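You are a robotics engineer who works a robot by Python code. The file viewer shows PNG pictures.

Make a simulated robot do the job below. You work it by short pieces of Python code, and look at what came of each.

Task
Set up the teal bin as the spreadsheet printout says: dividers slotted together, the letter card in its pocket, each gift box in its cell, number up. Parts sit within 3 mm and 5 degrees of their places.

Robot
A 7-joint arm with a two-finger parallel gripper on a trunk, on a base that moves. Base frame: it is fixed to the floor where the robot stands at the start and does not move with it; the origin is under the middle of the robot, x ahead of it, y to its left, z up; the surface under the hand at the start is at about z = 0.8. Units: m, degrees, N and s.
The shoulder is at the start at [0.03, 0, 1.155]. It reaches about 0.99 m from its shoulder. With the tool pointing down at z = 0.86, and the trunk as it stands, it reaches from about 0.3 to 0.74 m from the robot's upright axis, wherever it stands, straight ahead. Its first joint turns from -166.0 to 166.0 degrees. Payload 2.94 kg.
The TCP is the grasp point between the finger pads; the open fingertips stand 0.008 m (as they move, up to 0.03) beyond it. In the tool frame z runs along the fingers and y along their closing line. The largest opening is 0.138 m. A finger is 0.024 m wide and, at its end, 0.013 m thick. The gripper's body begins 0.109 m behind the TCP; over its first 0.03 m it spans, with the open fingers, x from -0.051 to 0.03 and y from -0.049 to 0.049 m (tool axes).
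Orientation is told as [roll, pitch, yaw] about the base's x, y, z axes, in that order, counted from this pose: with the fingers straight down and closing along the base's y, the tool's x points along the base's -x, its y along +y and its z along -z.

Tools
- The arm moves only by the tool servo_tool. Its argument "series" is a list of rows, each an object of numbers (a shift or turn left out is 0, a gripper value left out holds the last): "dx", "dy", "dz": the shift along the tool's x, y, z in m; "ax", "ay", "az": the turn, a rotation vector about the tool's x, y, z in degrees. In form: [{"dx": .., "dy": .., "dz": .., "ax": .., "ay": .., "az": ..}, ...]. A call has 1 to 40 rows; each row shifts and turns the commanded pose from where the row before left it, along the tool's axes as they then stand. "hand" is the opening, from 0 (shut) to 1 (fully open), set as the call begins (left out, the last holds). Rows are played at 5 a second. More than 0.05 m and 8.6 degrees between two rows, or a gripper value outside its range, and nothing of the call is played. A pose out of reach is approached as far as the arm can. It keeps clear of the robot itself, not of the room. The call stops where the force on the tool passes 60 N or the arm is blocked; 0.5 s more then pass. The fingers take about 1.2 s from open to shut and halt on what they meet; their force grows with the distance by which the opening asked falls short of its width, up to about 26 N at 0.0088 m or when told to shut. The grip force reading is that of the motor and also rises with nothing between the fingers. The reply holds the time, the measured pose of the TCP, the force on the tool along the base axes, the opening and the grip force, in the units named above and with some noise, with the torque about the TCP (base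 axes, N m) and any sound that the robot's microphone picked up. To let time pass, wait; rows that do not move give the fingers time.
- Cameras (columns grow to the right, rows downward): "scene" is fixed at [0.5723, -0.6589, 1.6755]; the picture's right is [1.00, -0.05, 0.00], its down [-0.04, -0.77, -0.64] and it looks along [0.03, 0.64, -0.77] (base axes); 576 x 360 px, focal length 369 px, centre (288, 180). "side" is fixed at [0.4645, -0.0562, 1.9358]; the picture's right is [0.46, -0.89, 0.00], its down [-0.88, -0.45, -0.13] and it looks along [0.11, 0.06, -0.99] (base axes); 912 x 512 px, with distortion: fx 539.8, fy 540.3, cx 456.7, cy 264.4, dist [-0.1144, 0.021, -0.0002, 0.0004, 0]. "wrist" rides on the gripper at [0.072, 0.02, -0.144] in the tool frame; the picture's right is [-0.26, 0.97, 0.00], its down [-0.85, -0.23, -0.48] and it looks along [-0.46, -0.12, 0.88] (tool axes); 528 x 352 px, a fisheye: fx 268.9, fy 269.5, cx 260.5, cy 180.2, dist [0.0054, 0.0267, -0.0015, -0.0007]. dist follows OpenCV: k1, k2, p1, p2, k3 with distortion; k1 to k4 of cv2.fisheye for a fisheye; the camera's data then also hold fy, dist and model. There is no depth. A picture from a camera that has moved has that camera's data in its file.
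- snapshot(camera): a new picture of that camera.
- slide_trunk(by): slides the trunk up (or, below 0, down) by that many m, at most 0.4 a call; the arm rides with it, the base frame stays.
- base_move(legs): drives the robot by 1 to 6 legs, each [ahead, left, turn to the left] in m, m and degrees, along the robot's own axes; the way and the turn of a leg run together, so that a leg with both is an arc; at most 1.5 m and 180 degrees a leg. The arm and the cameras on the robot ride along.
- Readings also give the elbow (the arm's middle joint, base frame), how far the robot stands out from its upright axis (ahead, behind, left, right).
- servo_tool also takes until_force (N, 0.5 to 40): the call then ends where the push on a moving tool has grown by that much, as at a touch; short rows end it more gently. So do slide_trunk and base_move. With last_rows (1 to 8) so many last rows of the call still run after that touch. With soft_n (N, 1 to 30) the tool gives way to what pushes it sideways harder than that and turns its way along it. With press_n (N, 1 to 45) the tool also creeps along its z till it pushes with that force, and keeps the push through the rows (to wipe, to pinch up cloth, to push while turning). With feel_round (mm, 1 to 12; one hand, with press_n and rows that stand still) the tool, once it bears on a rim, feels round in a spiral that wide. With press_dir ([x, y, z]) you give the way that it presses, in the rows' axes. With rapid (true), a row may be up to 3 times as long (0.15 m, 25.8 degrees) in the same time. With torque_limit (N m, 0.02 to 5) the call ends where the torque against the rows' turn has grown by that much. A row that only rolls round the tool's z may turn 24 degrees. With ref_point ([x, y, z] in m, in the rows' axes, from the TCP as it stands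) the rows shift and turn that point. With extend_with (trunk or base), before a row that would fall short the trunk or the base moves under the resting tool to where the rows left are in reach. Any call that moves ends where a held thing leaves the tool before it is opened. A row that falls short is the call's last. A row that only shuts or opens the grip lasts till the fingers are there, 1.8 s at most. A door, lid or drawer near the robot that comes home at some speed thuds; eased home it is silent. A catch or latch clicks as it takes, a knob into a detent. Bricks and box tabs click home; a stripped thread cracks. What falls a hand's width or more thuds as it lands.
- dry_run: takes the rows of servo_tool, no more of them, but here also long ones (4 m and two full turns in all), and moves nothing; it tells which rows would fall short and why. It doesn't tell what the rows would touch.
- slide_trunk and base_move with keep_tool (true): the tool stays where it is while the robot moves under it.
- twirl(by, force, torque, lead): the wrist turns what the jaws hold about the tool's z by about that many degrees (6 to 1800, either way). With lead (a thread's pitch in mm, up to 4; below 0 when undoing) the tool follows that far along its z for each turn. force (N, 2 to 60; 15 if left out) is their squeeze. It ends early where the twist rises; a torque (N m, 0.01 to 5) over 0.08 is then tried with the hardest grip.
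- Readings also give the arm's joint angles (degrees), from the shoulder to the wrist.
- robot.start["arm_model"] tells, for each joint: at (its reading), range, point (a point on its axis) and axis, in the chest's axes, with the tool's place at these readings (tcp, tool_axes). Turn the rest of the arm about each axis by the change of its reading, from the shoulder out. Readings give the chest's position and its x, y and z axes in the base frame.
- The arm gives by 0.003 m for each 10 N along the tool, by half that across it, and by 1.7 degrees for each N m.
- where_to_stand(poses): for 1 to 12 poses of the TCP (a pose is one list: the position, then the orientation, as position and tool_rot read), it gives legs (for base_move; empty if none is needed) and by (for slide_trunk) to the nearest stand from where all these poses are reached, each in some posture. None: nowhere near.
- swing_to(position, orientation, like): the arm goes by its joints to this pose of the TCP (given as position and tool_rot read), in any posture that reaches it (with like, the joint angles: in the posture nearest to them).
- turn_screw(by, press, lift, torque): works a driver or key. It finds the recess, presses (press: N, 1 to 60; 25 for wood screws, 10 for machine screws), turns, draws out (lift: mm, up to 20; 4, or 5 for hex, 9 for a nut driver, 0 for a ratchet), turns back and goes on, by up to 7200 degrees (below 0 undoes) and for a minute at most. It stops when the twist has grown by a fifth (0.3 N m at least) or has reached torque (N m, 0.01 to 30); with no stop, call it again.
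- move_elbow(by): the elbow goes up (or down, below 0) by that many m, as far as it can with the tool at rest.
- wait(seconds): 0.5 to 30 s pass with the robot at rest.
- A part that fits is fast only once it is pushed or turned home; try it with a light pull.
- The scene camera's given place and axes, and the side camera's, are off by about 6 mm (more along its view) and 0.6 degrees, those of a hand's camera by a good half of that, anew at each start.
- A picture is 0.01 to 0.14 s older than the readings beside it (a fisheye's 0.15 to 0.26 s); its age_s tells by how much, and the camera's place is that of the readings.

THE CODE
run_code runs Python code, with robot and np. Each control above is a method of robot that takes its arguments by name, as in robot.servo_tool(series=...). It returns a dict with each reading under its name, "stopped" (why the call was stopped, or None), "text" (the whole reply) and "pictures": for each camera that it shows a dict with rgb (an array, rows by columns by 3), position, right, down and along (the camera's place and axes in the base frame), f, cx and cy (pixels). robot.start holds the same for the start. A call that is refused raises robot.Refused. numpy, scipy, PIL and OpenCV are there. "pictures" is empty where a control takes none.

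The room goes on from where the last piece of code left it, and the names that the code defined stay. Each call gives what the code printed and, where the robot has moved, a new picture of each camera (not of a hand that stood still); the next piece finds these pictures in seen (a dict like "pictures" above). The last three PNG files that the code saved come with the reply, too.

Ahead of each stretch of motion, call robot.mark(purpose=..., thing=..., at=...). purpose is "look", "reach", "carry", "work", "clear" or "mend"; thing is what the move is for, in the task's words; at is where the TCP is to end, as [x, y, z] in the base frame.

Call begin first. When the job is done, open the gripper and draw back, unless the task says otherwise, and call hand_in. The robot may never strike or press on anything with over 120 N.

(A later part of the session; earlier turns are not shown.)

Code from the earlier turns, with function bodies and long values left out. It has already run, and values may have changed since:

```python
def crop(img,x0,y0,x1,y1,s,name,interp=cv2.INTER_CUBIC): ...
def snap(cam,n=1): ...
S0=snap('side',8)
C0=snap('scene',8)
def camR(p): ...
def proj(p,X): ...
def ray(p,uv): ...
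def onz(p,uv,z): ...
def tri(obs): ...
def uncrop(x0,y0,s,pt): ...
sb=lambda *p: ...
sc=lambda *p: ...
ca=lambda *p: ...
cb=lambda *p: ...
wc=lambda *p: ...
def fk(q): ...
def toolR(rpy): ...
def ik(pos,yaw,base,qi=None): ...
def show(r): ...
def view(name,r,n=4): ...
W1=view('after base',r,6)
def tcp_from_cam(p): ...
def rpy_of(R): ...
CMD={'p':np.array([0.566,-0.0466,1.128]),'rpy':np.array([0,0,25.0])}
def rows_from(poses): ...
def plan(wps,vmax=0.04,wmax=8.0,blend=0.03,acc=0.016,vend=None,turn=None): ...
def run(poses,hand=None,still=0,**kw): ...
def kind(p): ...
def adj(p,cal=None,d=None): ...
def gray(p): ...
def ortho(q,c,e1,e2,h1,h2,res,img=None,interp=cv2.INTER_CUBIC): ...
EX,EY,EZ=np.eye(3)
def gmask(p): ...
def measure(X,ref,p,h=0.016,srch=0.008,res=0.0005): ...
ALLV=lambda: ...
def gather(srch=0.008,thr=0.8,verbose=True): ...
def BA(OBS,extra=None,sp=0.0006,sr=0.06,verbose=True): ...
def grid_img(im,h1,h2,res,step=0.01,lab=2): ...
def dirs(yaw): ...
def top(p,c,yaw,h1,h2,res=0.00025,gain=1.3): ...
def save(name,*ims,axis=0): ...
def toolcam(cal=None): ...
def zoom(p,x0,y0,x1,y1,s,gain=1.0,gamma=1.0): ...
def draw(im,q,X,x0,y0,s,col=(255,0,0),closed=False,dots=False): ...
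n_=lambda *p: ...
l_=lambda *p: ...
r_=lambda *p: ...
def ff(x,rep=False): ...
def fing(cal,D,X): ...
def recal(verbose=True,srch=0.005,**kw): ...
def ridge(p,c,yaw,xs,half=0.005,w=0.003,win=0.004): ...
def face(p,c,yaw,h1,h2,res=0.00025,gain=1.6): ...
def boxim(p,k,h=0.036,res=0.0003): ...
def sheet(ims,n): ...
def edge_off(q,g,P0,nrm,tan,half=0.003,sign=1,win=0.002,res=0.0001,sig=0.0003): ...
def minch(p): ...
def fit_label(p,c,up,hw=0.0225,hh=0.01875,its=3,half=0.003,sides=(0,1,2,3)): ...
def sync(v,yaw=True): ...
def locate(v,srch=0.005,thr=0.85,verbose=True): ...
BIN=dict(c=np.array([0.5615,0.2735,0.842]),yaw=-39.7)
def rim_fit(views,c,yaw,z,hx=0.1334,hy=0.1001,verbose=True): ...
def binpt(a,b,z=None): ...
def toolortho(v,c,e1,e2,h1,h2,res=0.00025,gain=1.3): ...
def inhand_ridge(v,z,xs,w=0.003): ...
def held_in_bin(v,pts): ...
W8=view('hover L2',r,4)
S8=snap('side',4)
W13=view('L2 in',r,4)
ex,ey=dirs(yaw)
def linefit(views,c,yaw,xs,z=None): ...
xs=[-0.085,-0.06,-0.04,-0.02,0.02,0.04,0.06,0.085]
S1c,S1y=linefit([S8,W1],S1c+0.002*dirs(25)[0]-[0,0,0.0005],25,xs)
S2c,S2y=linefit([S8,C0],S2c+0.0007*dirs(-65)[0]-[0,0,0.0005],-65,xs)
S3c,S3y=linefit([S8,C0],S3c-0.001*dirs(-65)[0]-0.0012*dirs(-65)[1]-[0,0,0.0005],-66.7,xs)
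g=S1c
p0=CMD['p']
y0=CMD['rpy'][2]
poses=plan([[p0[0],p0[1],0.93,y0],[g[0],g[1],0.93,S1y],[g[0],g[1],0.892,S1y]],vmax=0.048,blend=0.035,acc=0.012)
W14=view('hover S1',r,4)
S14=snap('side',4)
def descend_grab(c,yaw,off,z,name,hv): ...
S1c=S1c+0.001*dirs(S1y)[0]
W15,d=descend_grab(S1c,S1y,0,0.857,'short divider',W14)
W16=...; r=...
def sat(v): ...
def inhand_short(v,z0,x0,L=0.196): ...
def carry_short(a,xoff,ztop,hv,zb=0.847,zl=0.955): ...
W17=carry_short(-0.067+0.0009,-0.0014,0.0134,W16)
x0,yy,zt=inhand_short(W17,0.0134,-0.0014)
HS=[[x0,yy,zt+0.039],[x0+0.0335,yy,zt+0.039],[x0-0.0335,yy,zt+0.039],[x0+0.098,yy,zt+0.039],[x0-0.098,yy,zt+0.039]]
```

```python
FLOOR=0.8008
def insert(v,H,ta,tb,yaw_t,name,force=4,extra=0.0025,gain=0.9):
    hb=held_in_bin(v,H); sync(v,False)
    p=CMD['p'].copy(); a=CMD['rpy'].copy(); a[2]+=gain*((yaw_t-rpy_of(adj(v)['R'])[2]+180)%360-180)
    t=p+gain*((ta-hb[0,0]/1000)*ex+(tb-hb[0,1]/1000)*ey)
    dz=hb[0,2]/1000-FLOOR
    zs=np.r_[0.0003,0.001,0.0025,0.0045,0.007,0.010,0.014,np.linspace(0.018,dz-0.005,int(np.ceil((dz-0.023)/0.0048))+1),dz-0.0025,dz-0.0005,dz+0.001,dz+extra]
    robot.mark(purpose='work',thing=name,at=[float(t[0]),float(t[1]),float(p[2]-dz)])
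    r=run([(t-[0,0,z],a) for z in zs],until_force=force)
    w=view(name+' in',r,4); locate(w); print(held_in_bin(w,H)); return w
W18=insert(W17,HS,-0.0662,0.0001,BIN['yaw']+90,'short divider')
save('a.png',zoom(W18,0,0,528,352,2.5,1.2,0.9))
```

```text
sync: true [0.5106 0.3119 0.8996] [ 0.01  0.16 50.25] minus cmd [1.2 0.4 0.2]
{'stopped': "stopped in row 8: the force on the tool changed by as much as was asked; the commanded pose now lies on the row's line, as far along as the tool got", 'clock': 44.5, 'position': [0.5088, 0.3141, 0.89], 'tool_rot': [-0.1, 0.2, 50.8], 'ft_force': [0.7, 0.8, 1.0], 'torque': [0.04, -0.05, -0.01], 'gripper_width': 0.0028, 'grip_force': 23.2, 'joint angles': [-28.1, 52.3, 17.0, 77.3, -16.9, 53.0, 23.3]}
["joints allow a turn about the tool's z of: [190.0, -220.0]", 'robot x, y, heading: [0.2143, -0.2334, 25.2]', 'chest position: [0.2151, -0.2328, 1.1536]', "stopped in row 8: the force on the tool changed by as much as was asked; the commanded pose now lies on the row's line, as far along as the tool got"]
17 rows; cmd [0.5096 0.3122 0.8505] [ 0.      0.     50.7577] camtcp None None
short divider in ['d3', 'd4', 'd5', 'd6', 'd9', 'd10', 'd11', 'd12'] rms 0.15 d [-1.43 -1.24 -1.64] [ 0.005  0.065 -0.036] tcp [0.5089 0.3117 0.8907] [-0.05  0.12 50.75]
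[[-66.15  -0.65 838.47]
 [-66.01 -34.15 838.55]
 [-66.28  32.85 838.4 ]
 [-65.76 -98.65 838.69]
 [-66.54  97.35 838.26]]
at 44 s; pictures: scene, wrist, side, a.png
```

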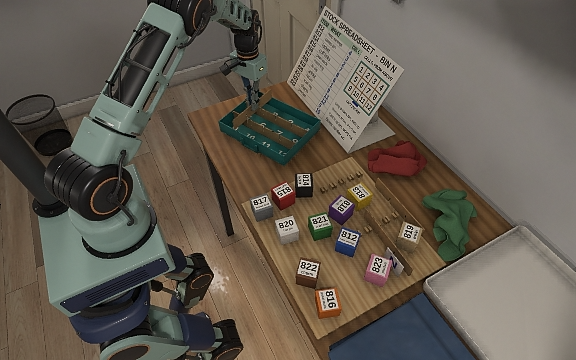

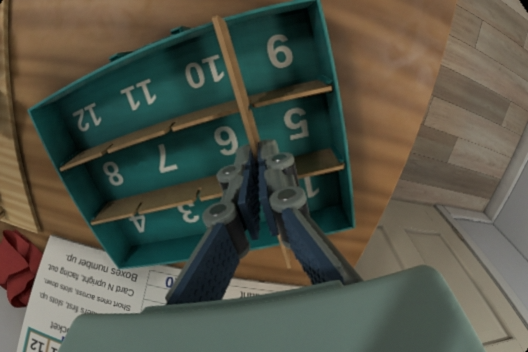

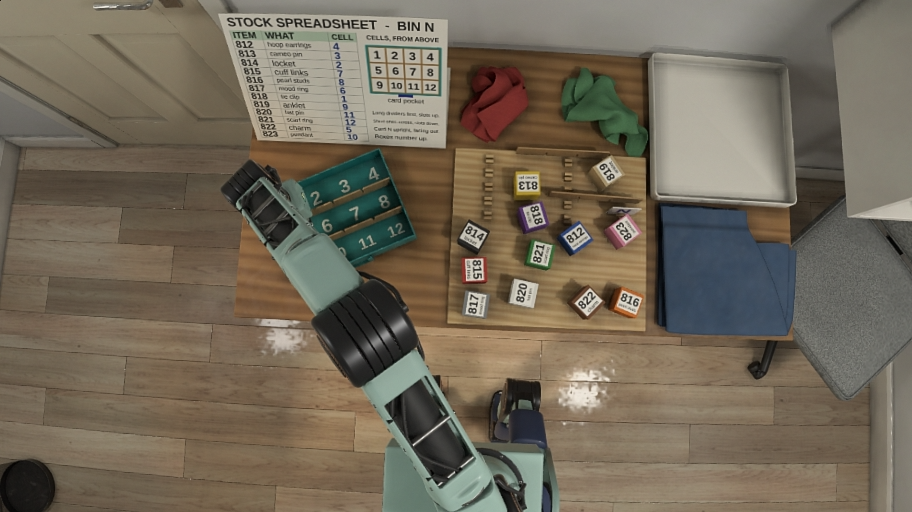

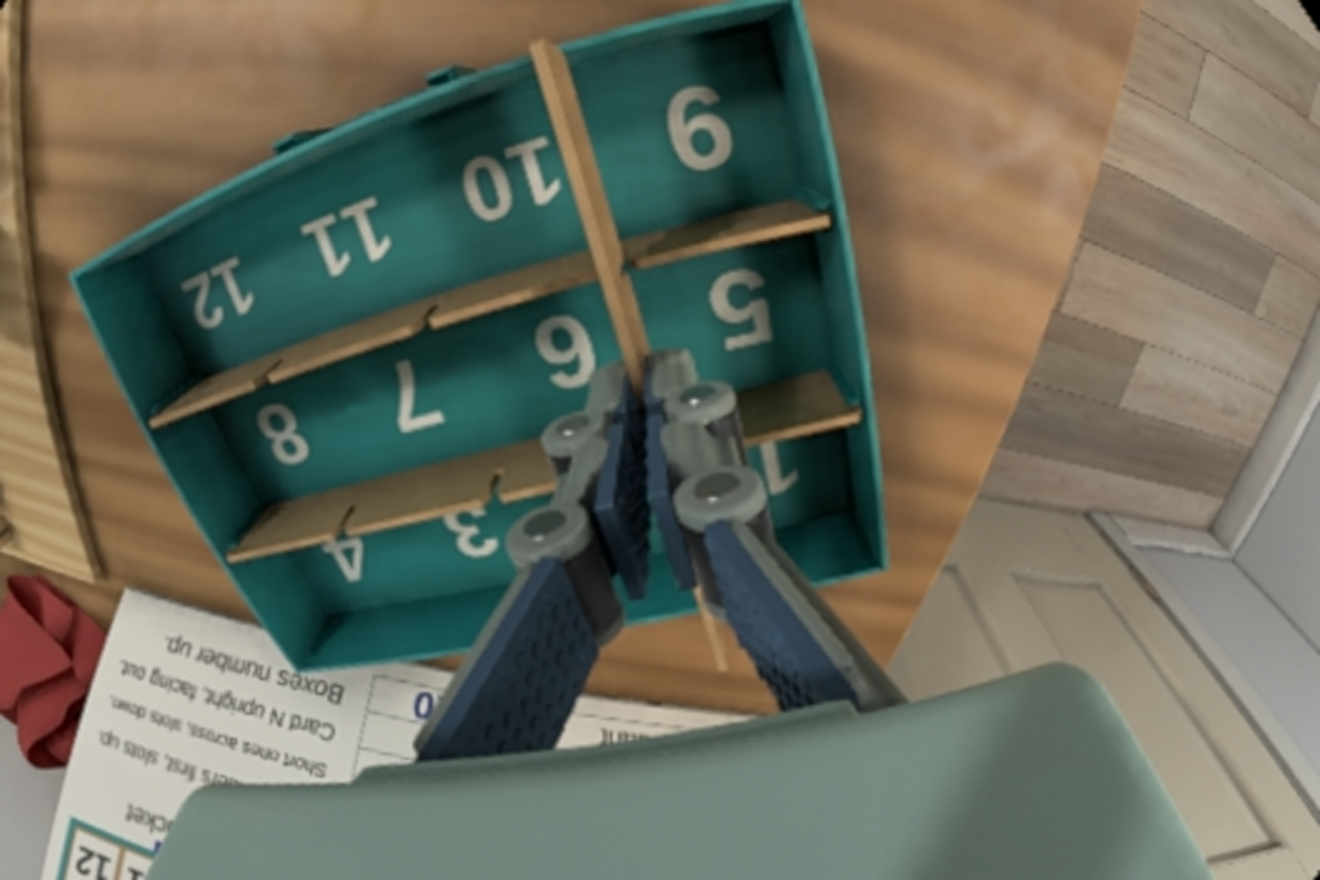

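```python
C18=snap('scene',8); S18=snap('side',6); C18['name']='c18'; S18['name']='s18'
W18b=snap('wrist',8); W18['f32']=W18b['f32']; W18.pop('g',None); W18.pop('rg',None)
inhand_short(W18,zt,x0)
rim_fit([W18],BIN['c'],BIN['yaw'],BIN['c'][2]); rim_fit([S18,C18],BIN['c'],BIN['yaw'],BIN['c'][2]); rim_fit([S0,C0],BIN['c'],BIN['yaw'],BIN['c'][2])
save('a.png',np.concatenate([zoom(W17,195,5,275,135,7,1.6,0.9),zoom(W18,195,5,275,135,7,1.6,0.9)],1))
save('b.png',face(C18,binpt(-0.0647,0,0.85),BIN['yaw']+90,0.125,0.04,0.0002))
save('c.png',zoom(C18,210,80,300,160,12,1.5,0.9))
```

```text
ends 96.86 -99.44 len 196.3 z 13.21 y -0.39 25 17
ends 96.83 -99.18 len 196.0 z 12.97 y -0.36 25 17
ends 96.83 -99.17 len 196.0 z 12.97 y -0.36 25 17
rim [0.5611 0.2704 0.8415] -39.51 half 133.68 99.87 n 40 mad 0.07
rim [0.5612 0.2704 0.8416] -39.38 half 133.96 100.49 n 54 mad 0.15
rim [0.5612 0.2705 0.8418] -39.48 half 133.93 100.32 n 69 mad 0.12
at 44 s; pictures: a.png, b.png, c.png
```

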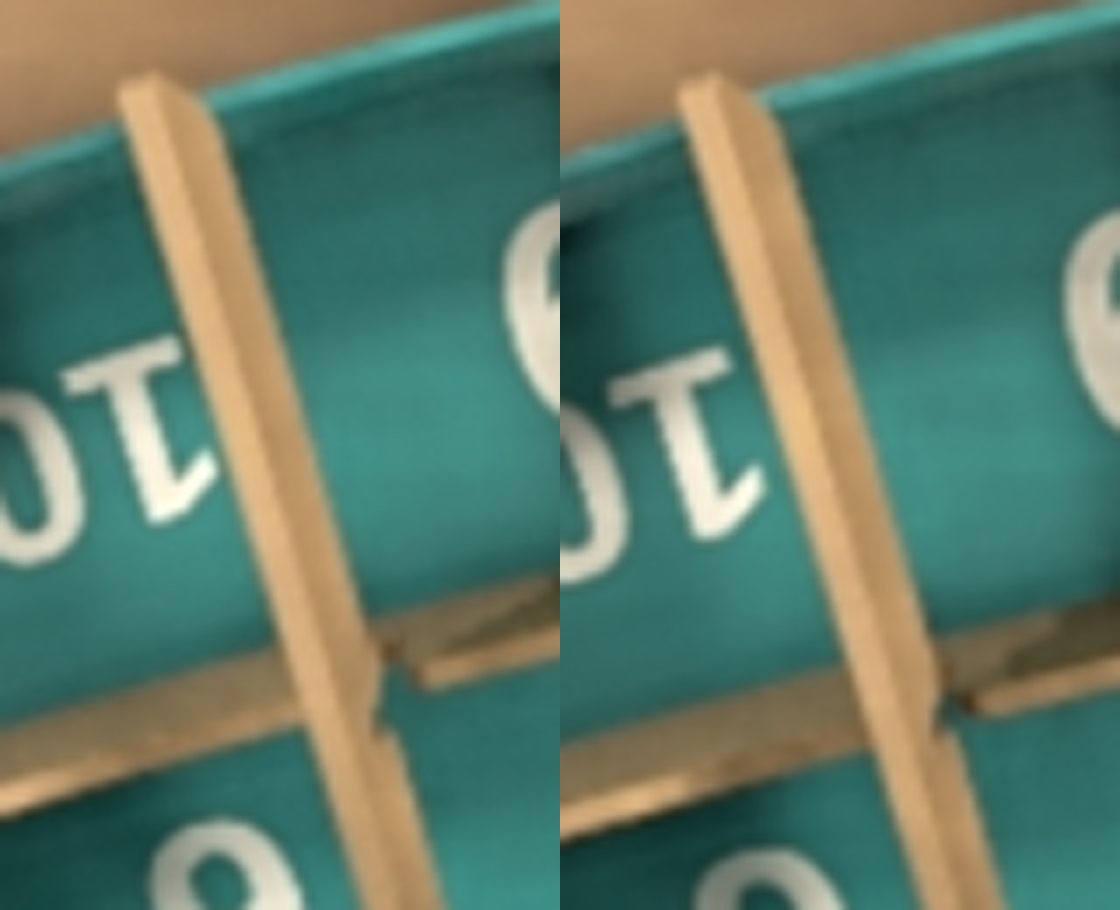

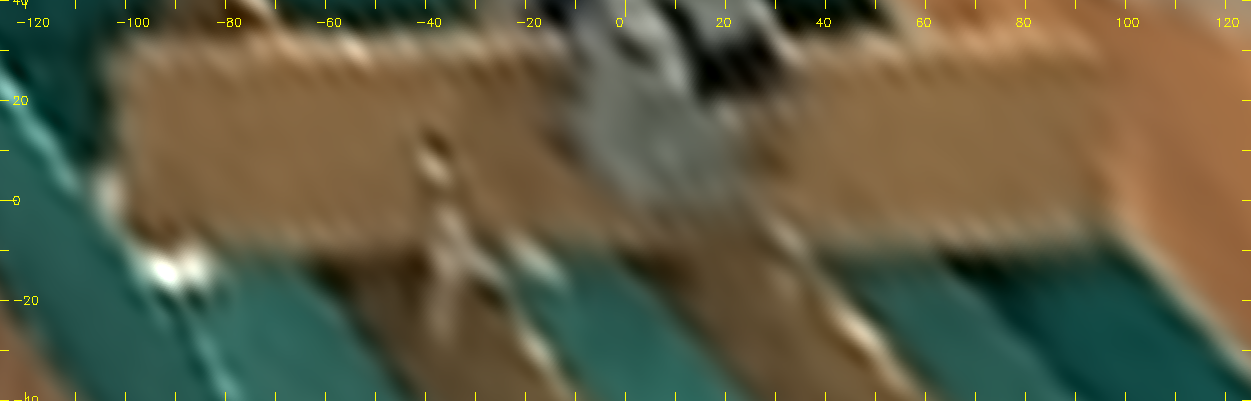

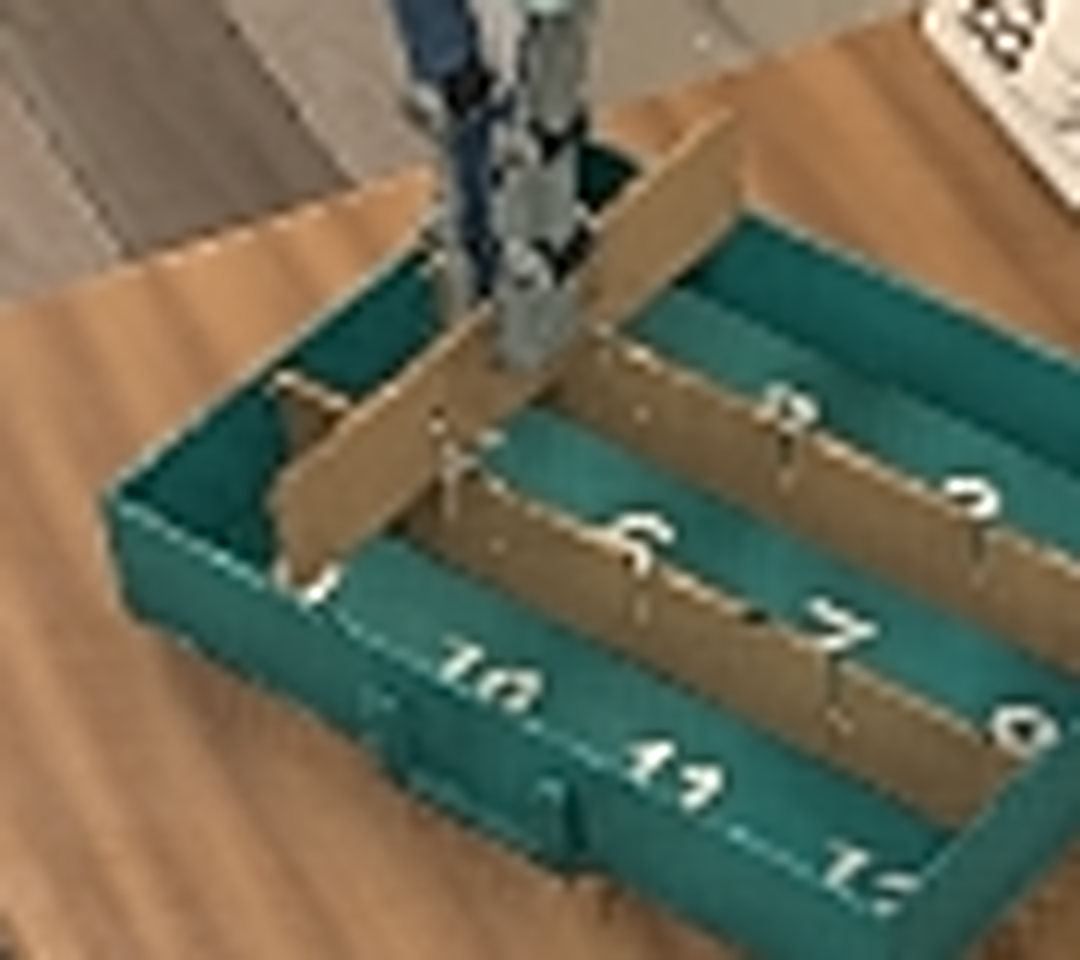

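```python
q=toolcam(); qw=adj(W18)
def ov(x0_,y0_,x1_,y1_,s):
    im=zoom(W18,x0_,y0_,x1_,y1_,s,1.6,0.9); raw=im.copy()
    for y in (yy-0.0015,yy+0.0015):
        draw(im,q,[[x0+0.098,y,zt],[x0-0.098,y,zt],[x0-0.098,y,zt+0.039],[x0+0.098,y,zt+0.039]],x0_,y0_,s,(255,0,0),closed=True)
    for hx,hy in((0.1325,0.099),(0.135,0.1015)):
        pts=[binpt(a,b) for a,b in [(-hx,-hy),(-0.08,-hy),(-0.05,-hy),(0,-hy),(hx,-hy),(hx,hy),(0,hy),(-0.05,hy),(-0.08,hy),(-hx,hy)]]
        draw(im,qw,pts,x0_,y0_,s,(255,255,0),closed=True)
    return np.concatenate([raw,im],1)
save('a.png',ov(205,8,245,48,16))
save('b.png',ov(262,220,305,275,15))
save('c.png',ov(230,85,265,125,16))
print(W18['r']['text'])
```

```text
clock: 44.5
position: [0.5088, 0.3141, 0.89]
tool_rot: [-0.1, 0.2, 50.8]
ft_force: [0.7, 0.8, 1.0]
torque: [0.04, -0.05, -0.01]
gripper_width: 0.0028
grip_force: 23.2
joint angles: [-28.1, 52.3, 17.0, 77.3, -16.9, 53.0, 23.3]
elbow: [0.4183, 0.0315, 1.3483]
joints allow a turn about the tool's z of: [190.0, -220.0]
trunk travel left (down, up): [-0.374, 0.079]
robot x, y, heading: [0.2143, -0.2334, 25.2]
stands out: [0.55, 0.283, 0.427, 0.283]
chest position: [0.2151, -0.2328, 1.1536]
chest axes: [[0.9062, 0.423, -0.0002], [-0.423, 0.9062, -0.0001], [0.0001, 0.0002, 1.0]]
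stopped in row 8: the force on the tool changed by as much as was asked; the commanded pose now lies on the row's line, as far along as the tool got
at 44 s; pictures: a.png, b.png, c.png
```

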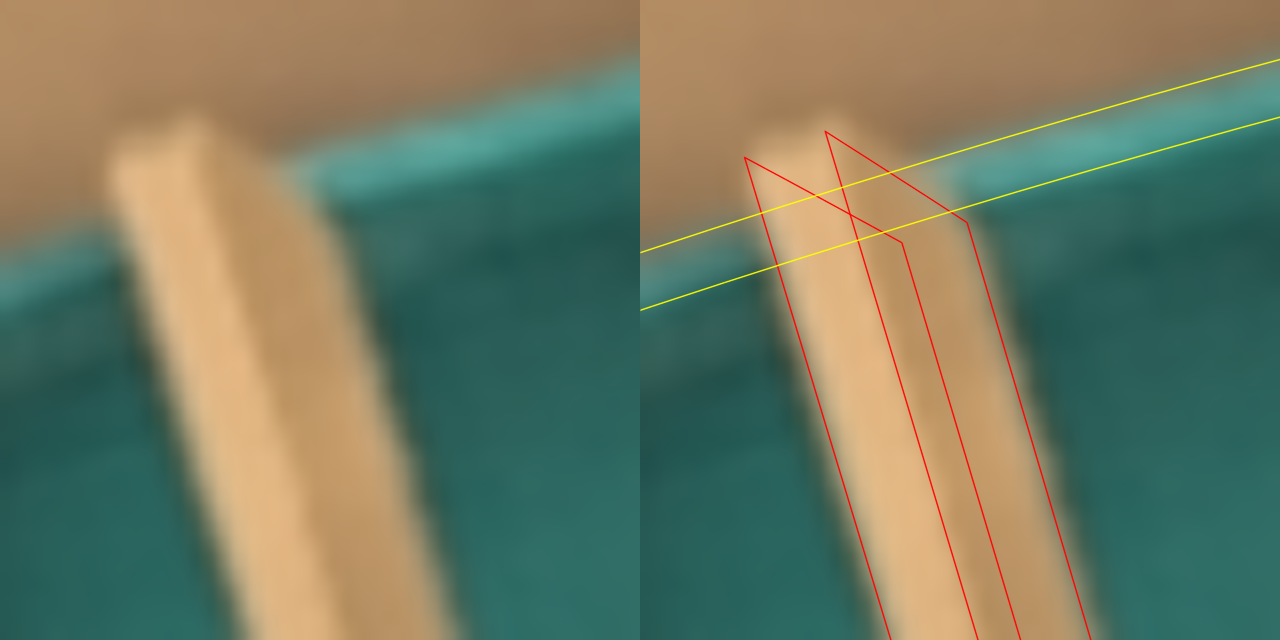

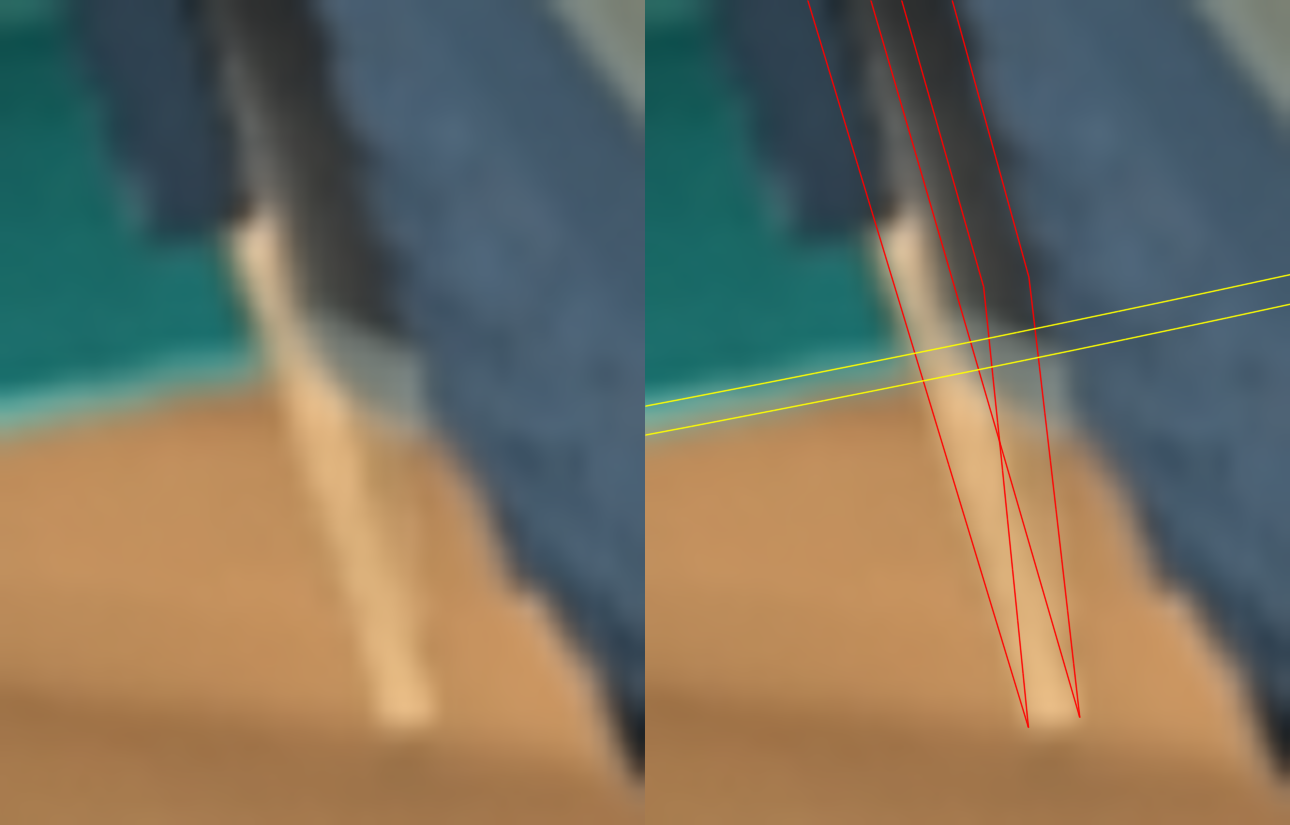

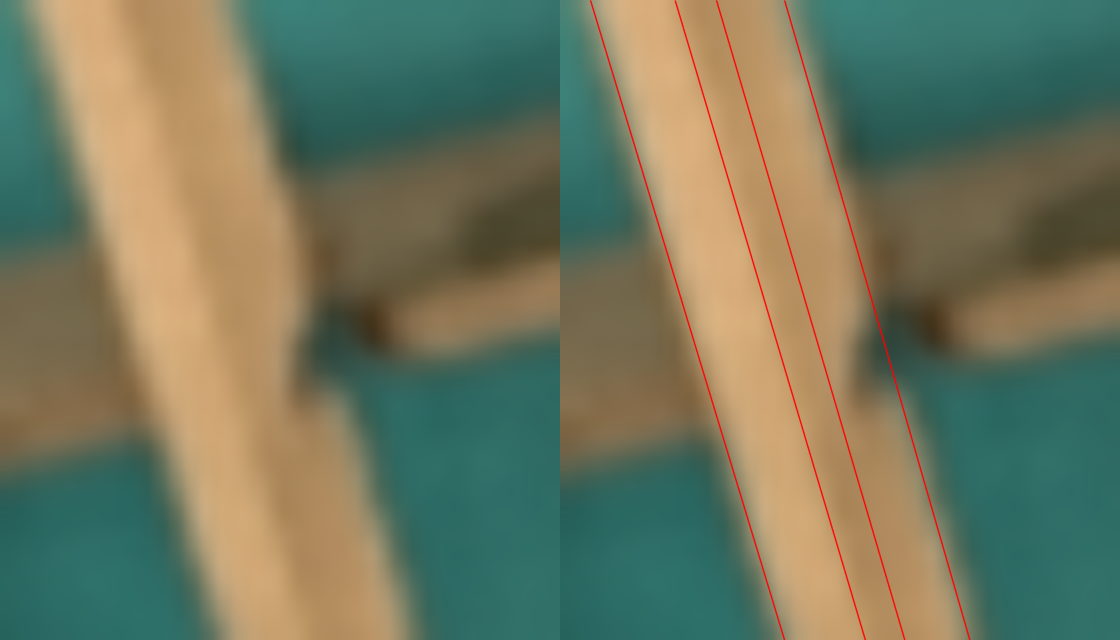

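```python
e1,e2=dirs(S3y); f1,f2=dirs(S2y)
save('a.png',face(W8,S3c-0.0015*e2-[0,0,0.02],S3y,0.11,0.03,0.00018,1.8),face(W16,S3c-0.0015*e2-[0,0,0.02],S3y,0.11,0.03,0.00018,1.8),face(W8,S2c-0.0015*f2-[0,0,0.02],S2y,0.11,0.03,0.00018,1.8))
save('b.png',face(W18,binpt(0.04,0.032,0.822),BIN['yaw'],0.11,0.03,0.00018,1.5),face(W13,binpt(0,0.032,0.822),BIN['yaw'],0.11,0.03,0.00018,1.5),face(W14,binpt(0.04,0.032,0.822),BIN['yaw'],0.11,0.03,0.00018,1.5))
for v in (W17,W18):
    im=top(v,binpt(-0.066,0,0.8415),BIN['yaw']+90,0.112,0.04,0.00018,1.5)
    if v is W17: ims=[im]
    else: ims.append(im)
save('c.png',*ims)
```

```text
at 44 s; pictures: a.png, b.png, c.png
```

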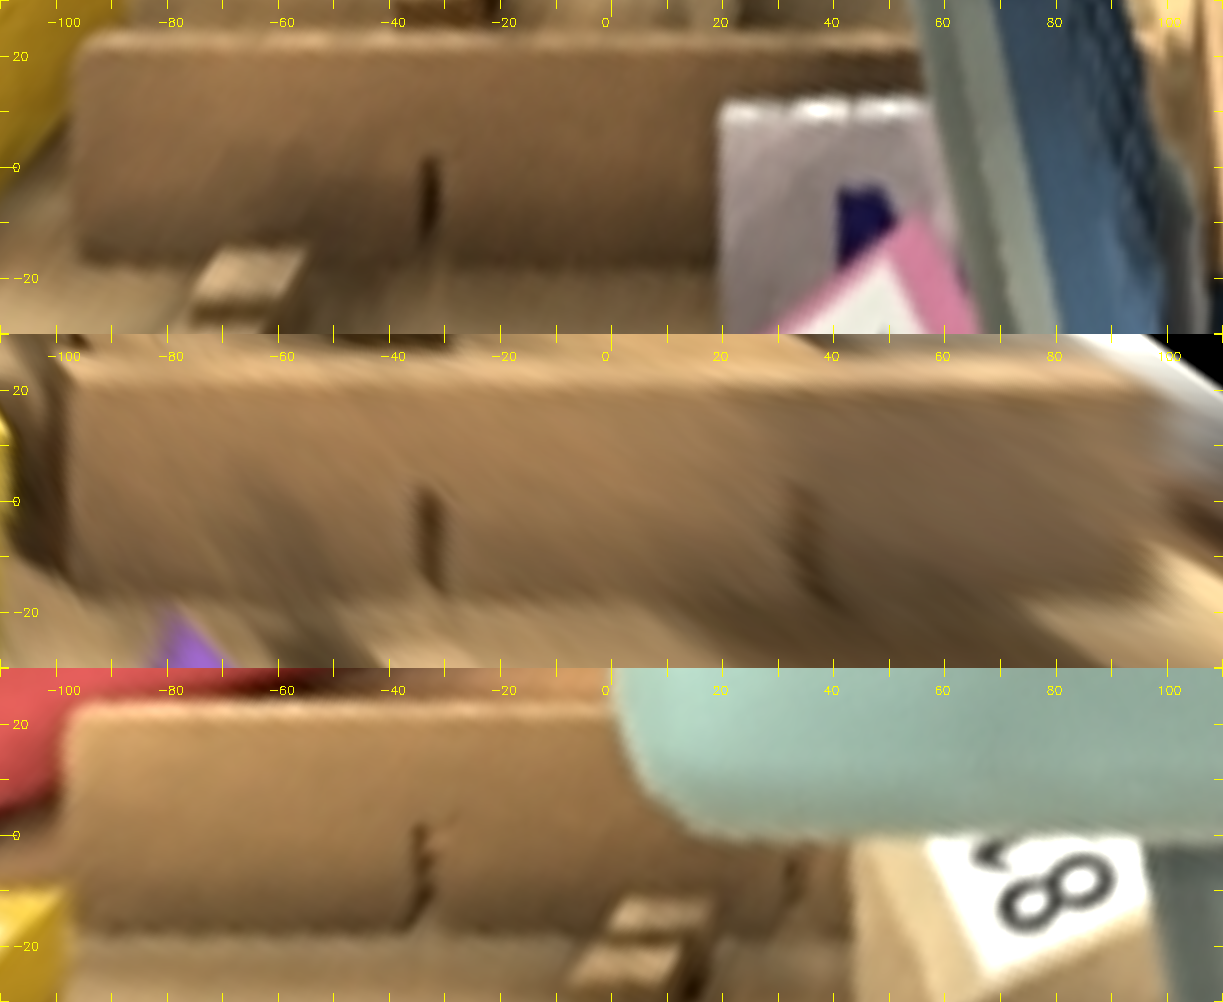

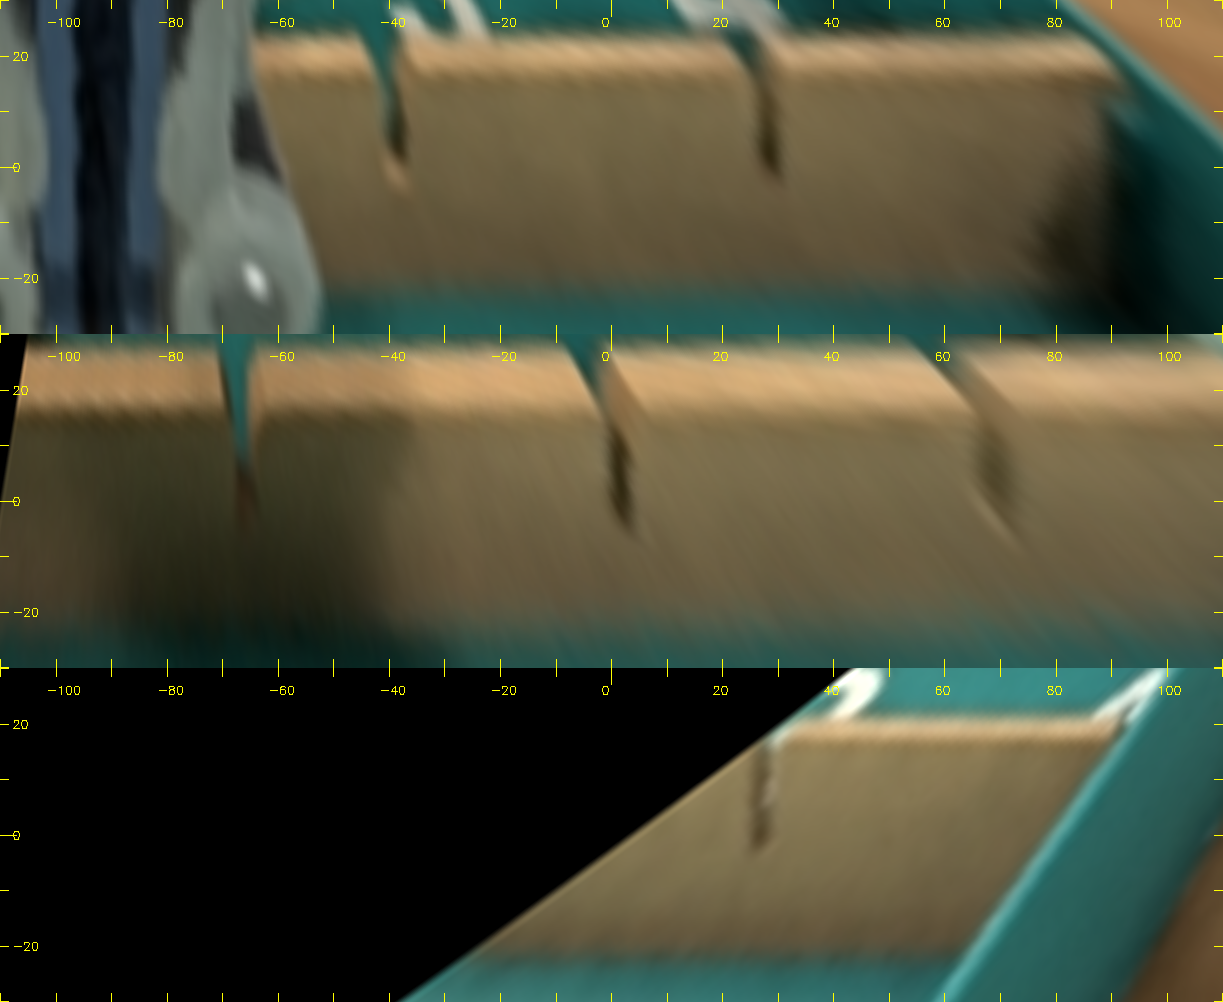

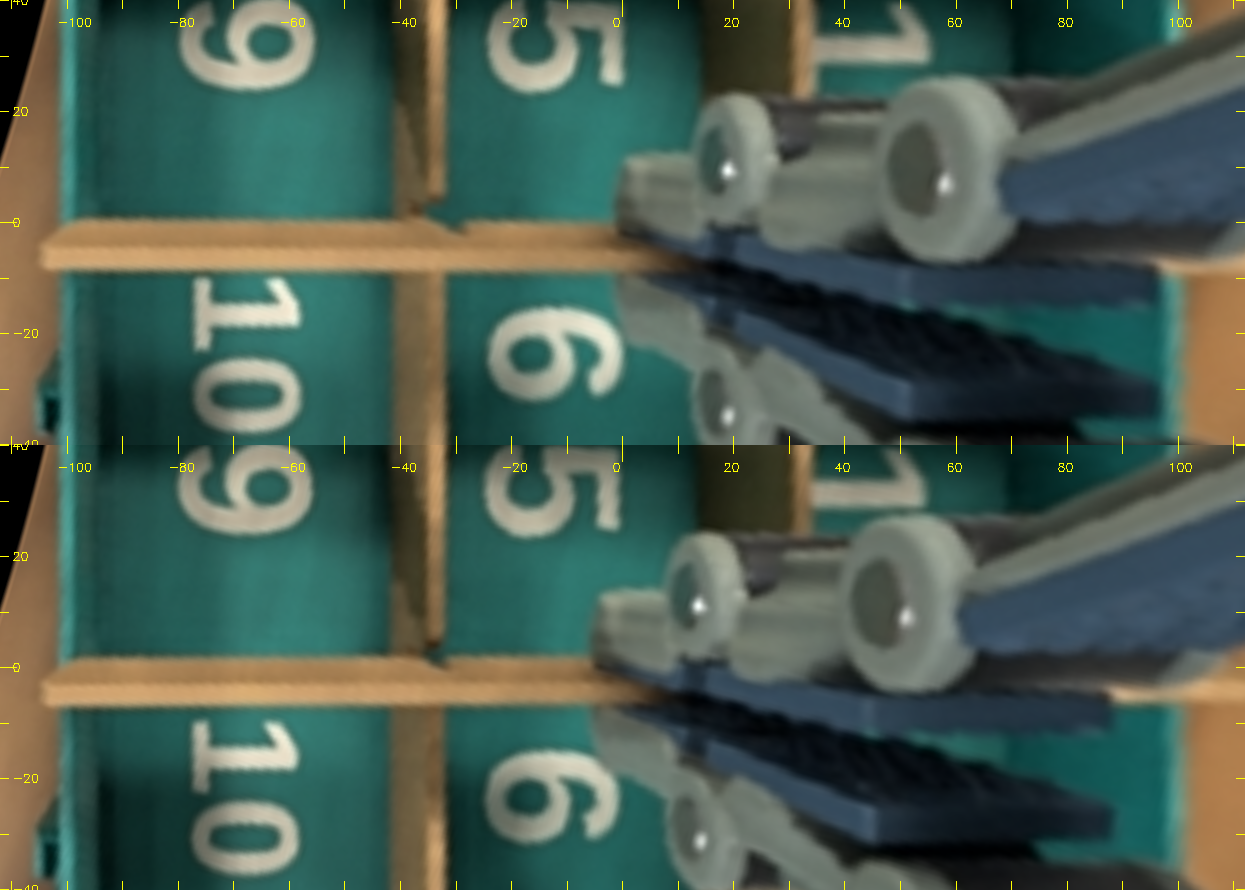

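```python
sync(W18,False)
p=CMD['p'].copy(); a=CMD['rpy'].copy(); a[2]=BIN['yaw']+90+0.03
t=p+0.0008*ey
dz=0.8378-FLOOR
zs=np.r_[-0.0003,-0.0003,0.0007,0.002,0.004,0.007,0.011,np.linspace(0.015,dz-0.005,5),dz-0.0025,dz-0.0005,dz+0.001,dz+0.003]
robot.mark(purpose='work',thing='short divider',at=[float(t[0]),float(t[1]),0.853])
r=run([(t-[0,0,z],a) for z in zs],until_force=4)
W19=view('S1 in',r,4); locate(W19); print(held_in_bin(W19,HS))
save('a.png',zoom(W19,0,0,528,352,2.5,1.2,0.9))
```

```text
sync: true [0.5089 0.3117 0.8907] [-0.05  0.12 50.75] minus cmd [-0.6 -0.6 40.2]
{'stopped': "stopped in row 11: the force on the tool changed by as much as was asked; the commanded pose now lies on the row's line, as far along as the tool got", 'clock': 47.2, 'position': [0.5091, 0.3134, 0.872], 'tool_rot': [0.0, 0.2, 50.8], 'ft_force': [0.1, 1.0, -1.0], 'torque': [0.0, -0.01, 0.01], 'gripper_width': 0.0028, 'grip_force': 23.2, 'joint angles': [-28.4, 54.3, 16.5, 77.1, -17.1, 51.3, 23.4]}
["joints allow a turn about the tool's z of: [190.0, -220.0]", 'robot x, y, heading: [0.2143, -0.2334, 25.2]', 'chest position: [0.2151, -0.2328, 1.1536]', "stopped in row 11: the force on the tool changed by as much as was asked; the commanded pose now lies on the row's line, as far along as the tool got"]
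16 rows; cmd [0.5095 0.3123 0.8507] [ 0.      0.     50.5493] camtcp None None
S1 in ['d4', 'd5', 'd9', 'd10', 'd11', 'd12'] rms 0.15 d [ 0.33 -1.02  0.78] [-0.017  0.018 -0.085] tcp [0.5093 0.3125 0.871 ] [-0.06  0.18 50.7 ]
[[-66.4    0.2  818.8 ]
 [-66.3  -33.3  818.9 ]
 [-66.51  33.7  818.69]
 [-66.09 -97.8  819.1 ]
 [-66.72  98.2  818.49]]
at 47 s; pictures: scene, wrist, side, a.png
```

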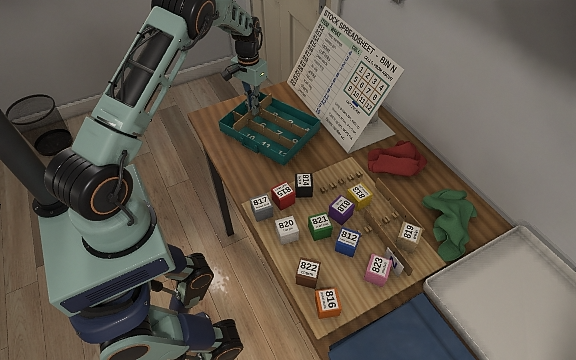

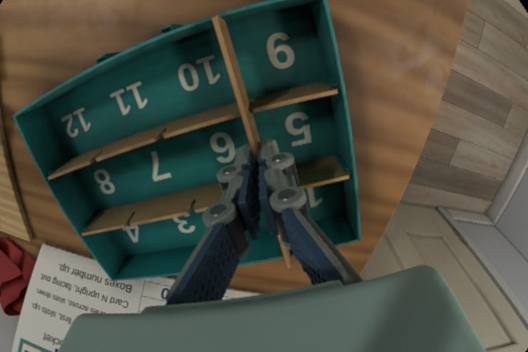

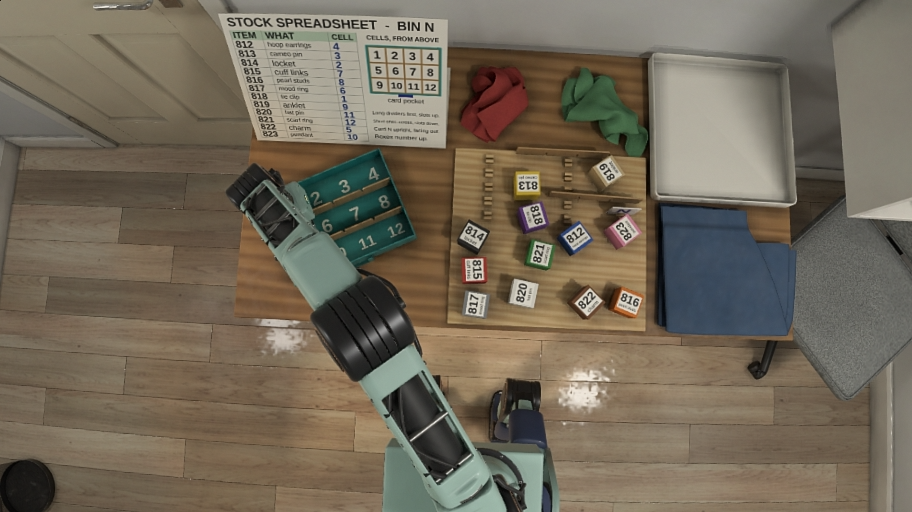

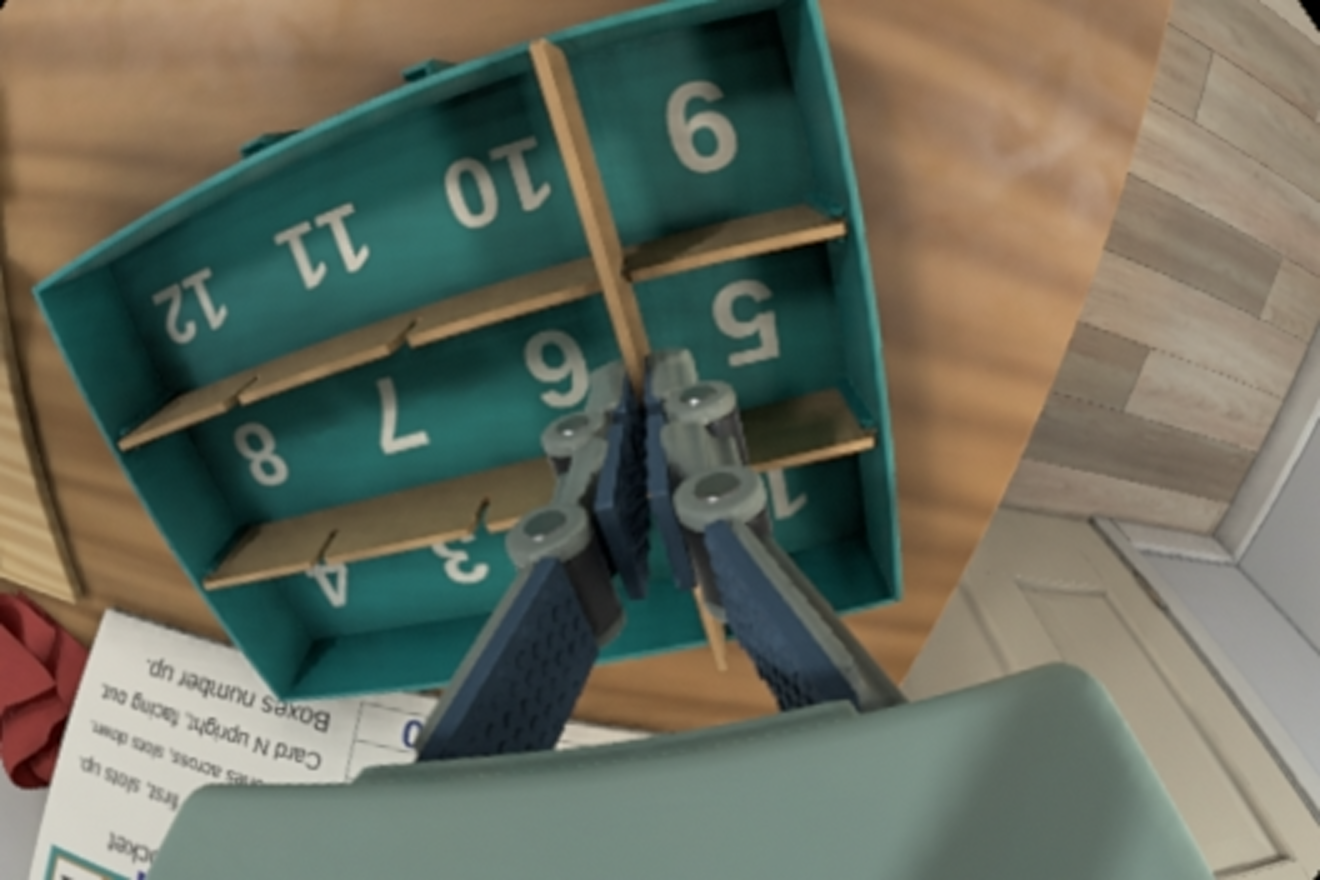

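```python
sync(W19,False)
p=CMD['p'].copy(); a=CMD['rpy'].copy()
t=p+0.0001*ex-0.0001*ey
dz=0.8185-FLOOR
zs=np.r_[np.arange(0.0015,dz+0.0045,0.0018)]
r=run([(t-[0,0,z],a) for z in zs],until_force=12)
W20=view('S1 in',r,4); locate(W20); print(held_in_bin(W20,HS)); inhand_short(W20,zt,x0)
save('a.png',zoom(W20,0,0,528,352,2.5,1.2,0.9))
```

```text
sync: true [0.5093 0.3125 0.871 ] [-0.06  0.18 50.7 ] minus cmd [-0.1  0.2 20.3]
{'stopped': None, 'clock': 49.9, 'position': [0.5084, 0.3147, 0.8514], 'tool_rot': [0.0, 0.2, 50.8], 'ft_force': [-1.2, 0.2, 1.8], 'torque': [0.08, -0.03, 0.03], 'gripper_width': 0.0028, 'grip_force': 22.8, 'joint angles': [-28.8, 56.2, 16.0, 76.8, -17.5, 49.5, 23.6]}
["joints allow a turn about the tool's z of: [190.0, -220.0]", 'robot x, y, heading: [0.2143, -0.2334, 25.2]', 'chest position: [0.2148, -0.2331, 1.1537]']
12 rows; cmd [0.5093 0.3124 0.8497] [ 0.      0.     50.5493] camtcp None None
S1 in ['d5', 'd9', 'd10', 'd11', 'd12'] rms 0.13 d [-0.91  0.13  0.33] [-0.002 -0.007 -0.063] tcp [0.5088 0.3127 0.8516] [ 0.01  0.11 50.68]
[[-66.97   0.11 799.37]
 [-66.87 -33.39 799.43]
 [-67.06  33.61 799.3 ]
 [-66.7  -97.89 799.55]
 [-67.23  98.11 799.18]]
ends 96.53 -99.51 len 196.04 z 13.21 y -0.41 92 40
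ends 96.52 -99.48 len 196.0 z 13.18 y -0.41 92 40
ends 96.52 -99.48 len 196.0 z 13.18 y -0.41 92 40
at 50 s; pictures: scene, wrist, side, a.png
```

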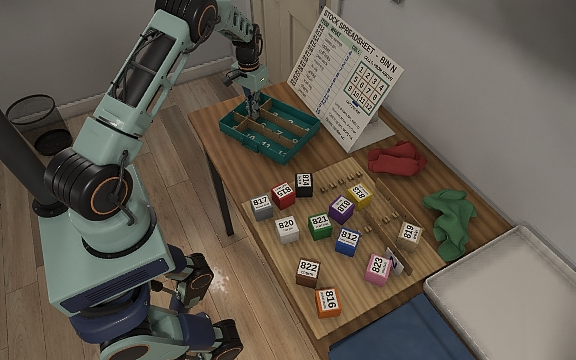

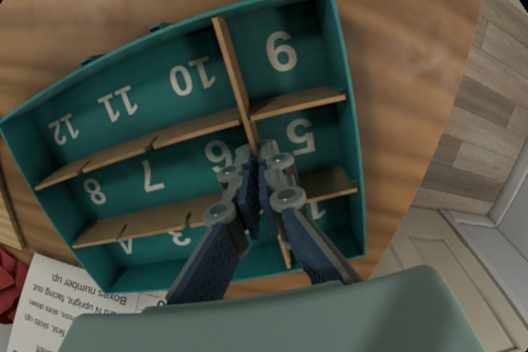

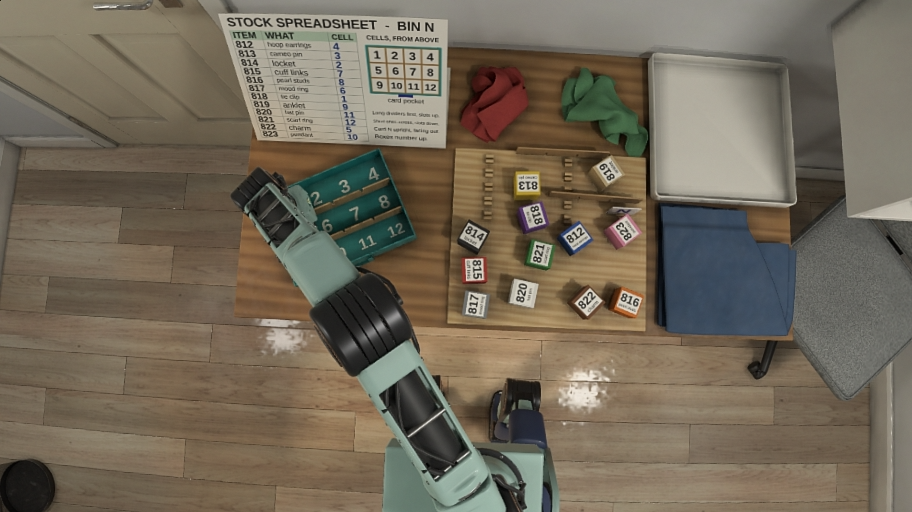

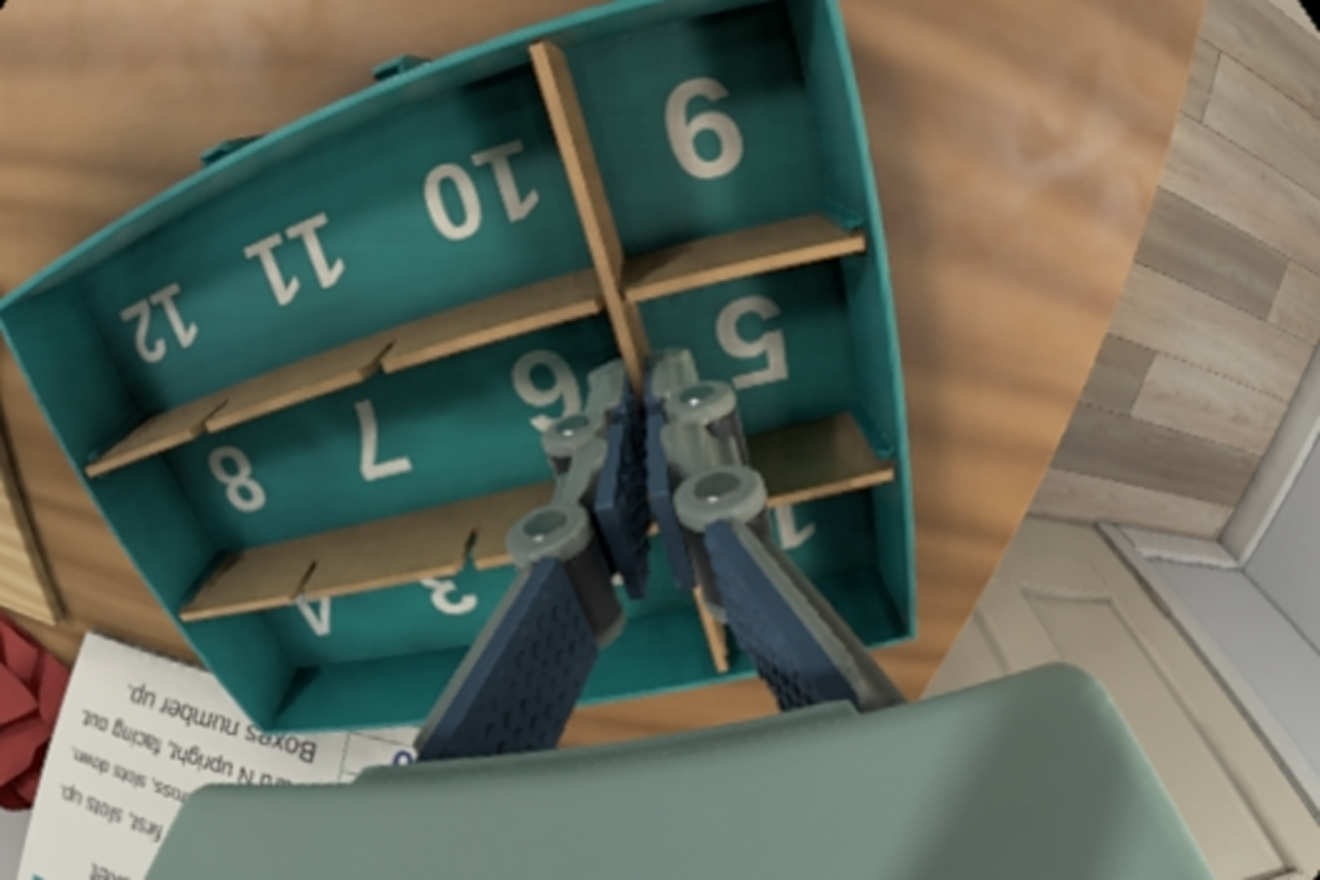

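```python
def release_and_go(v,name,g,yaw,zh,nxt,zend,hand=0.105,via=None,ztr=0.935):
    sync(v,False)
    robot.mark(purpose='clear',thing=name,at=CMD['p'].tolist())
    r=run([],hand=hand,still=1)
    p0=CMD['p']; y0=CMD['rpy'][2]
    robot.mark(purpose='reach',thing=nxt,at=[float(g[0]),float(g[1]),zend])
    wps=[[p0[0],p0[1],ztr,y0]]+(via or [])+[[g[0],g[1],ztr,yaw],[g[0],g[1],zh,yaw]]
    r=run(plan(wps,vmax=0.048,wmax=8.4,blend=0.035,acc=0.012,vend=0.005),still=2)
    w=view('hover '+nxt,r,4); locate(w); return w
g=S3c-0.010*dirs(S3y)[0]
W21=release_and_go(W20,'short divider',g,S3y,0.897,'short divider',0.857,ztr=0.94)
S21=snap('side',4); S21['name']='s21'
save('a.png',zoom(W21,0,0,528,352,2.5,1.2,0.9))
save('b.png',top(S21,BIN['c'],BIN['yaw'],0.15,0.125,0.00028,1.8))
save('c.png',top(W21,S3c,S3y,0.13,0.04))
print(np.round(ridge(W21,S3c,S3y,[-0.09,-0.07,-0.05,-0.03,0.08,0.09])[:,1]*1000,1))
```

```text
sync: true [0.5088 0.3127 0.8516] [ 0.01  0.11 50.68] minus cmd [-0.5  0.3  1.9]
{'stopped': None, 'clock': 50.7, 'position': [0.5096, 0.3148, 0.8505], 'tool_rot': [0.0, 0.2, 50.5], 'ft_force': [0.0, 0.3, 0.9], 'torque': [0.01, -0.04, 0.01], 'gripper_width': 0.0139, 'grip_force': 0.1, 'joint angles': [-28.8, 56.4, 15.9, 76.7, -17.4, 49.4, 23.8]}
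['mean force: [0.1, -0.14, 0.87]', "joints allow a turn about the tool's z of: [190.0, -220.0]", 'robot x, y, heading: [0.2143, -0.2334, 25.2]', 'chest position: [0.215, -0.2329, 1.1536]']
1 rows; cmd [0.5088 0.3127 0.8516] [ 0.      0.     50.5493] camtcp None None
{'stopped': None, 'clock': 55.5, 'position': [0.8464, -0.1785, 0.8939], 'tool_rot': [0.0, 0.0, -66.6], 'ft_force': [-0.3, -0.4, 0.1], 'torque': [0.0, -0.01, -0.01], 'gripper_width': 0.0139, 'grip_force': 0.0, 'joint angles': [14.3, 52.6, -11.4, 74.7, 11.1, 53.7, 63.7]}
['mean force: [0.14, -0.04, -0.26]', "joints allow a turn about the tool's z of: [130.0, -270.0]", 'robot x, y, heading: [0.2143, -0.2334, 25.2]', 'chest position: [0.215, -0.2329, 1.1541]']
23 rows; cmd [ 0.8466 -0.1804  0.897 ] [  0.       0.     -66.4786] camtcp None None
hover short divider ['b812', 'b816', 'b821', 'b822'] rms 0.29 d [ 0.68  1.35 -0.17] [ 0.063 -0.013  0.174] tcp [ 0.8476 -0.1785  0.8946] [ -0.01  -0.21 -66.36]
[ 0.3  0.1 -0.1 -2.8  4.4 -0.9]
at 56 s; pictures: scene, wrist, side, a.png, b.png, c.png
```

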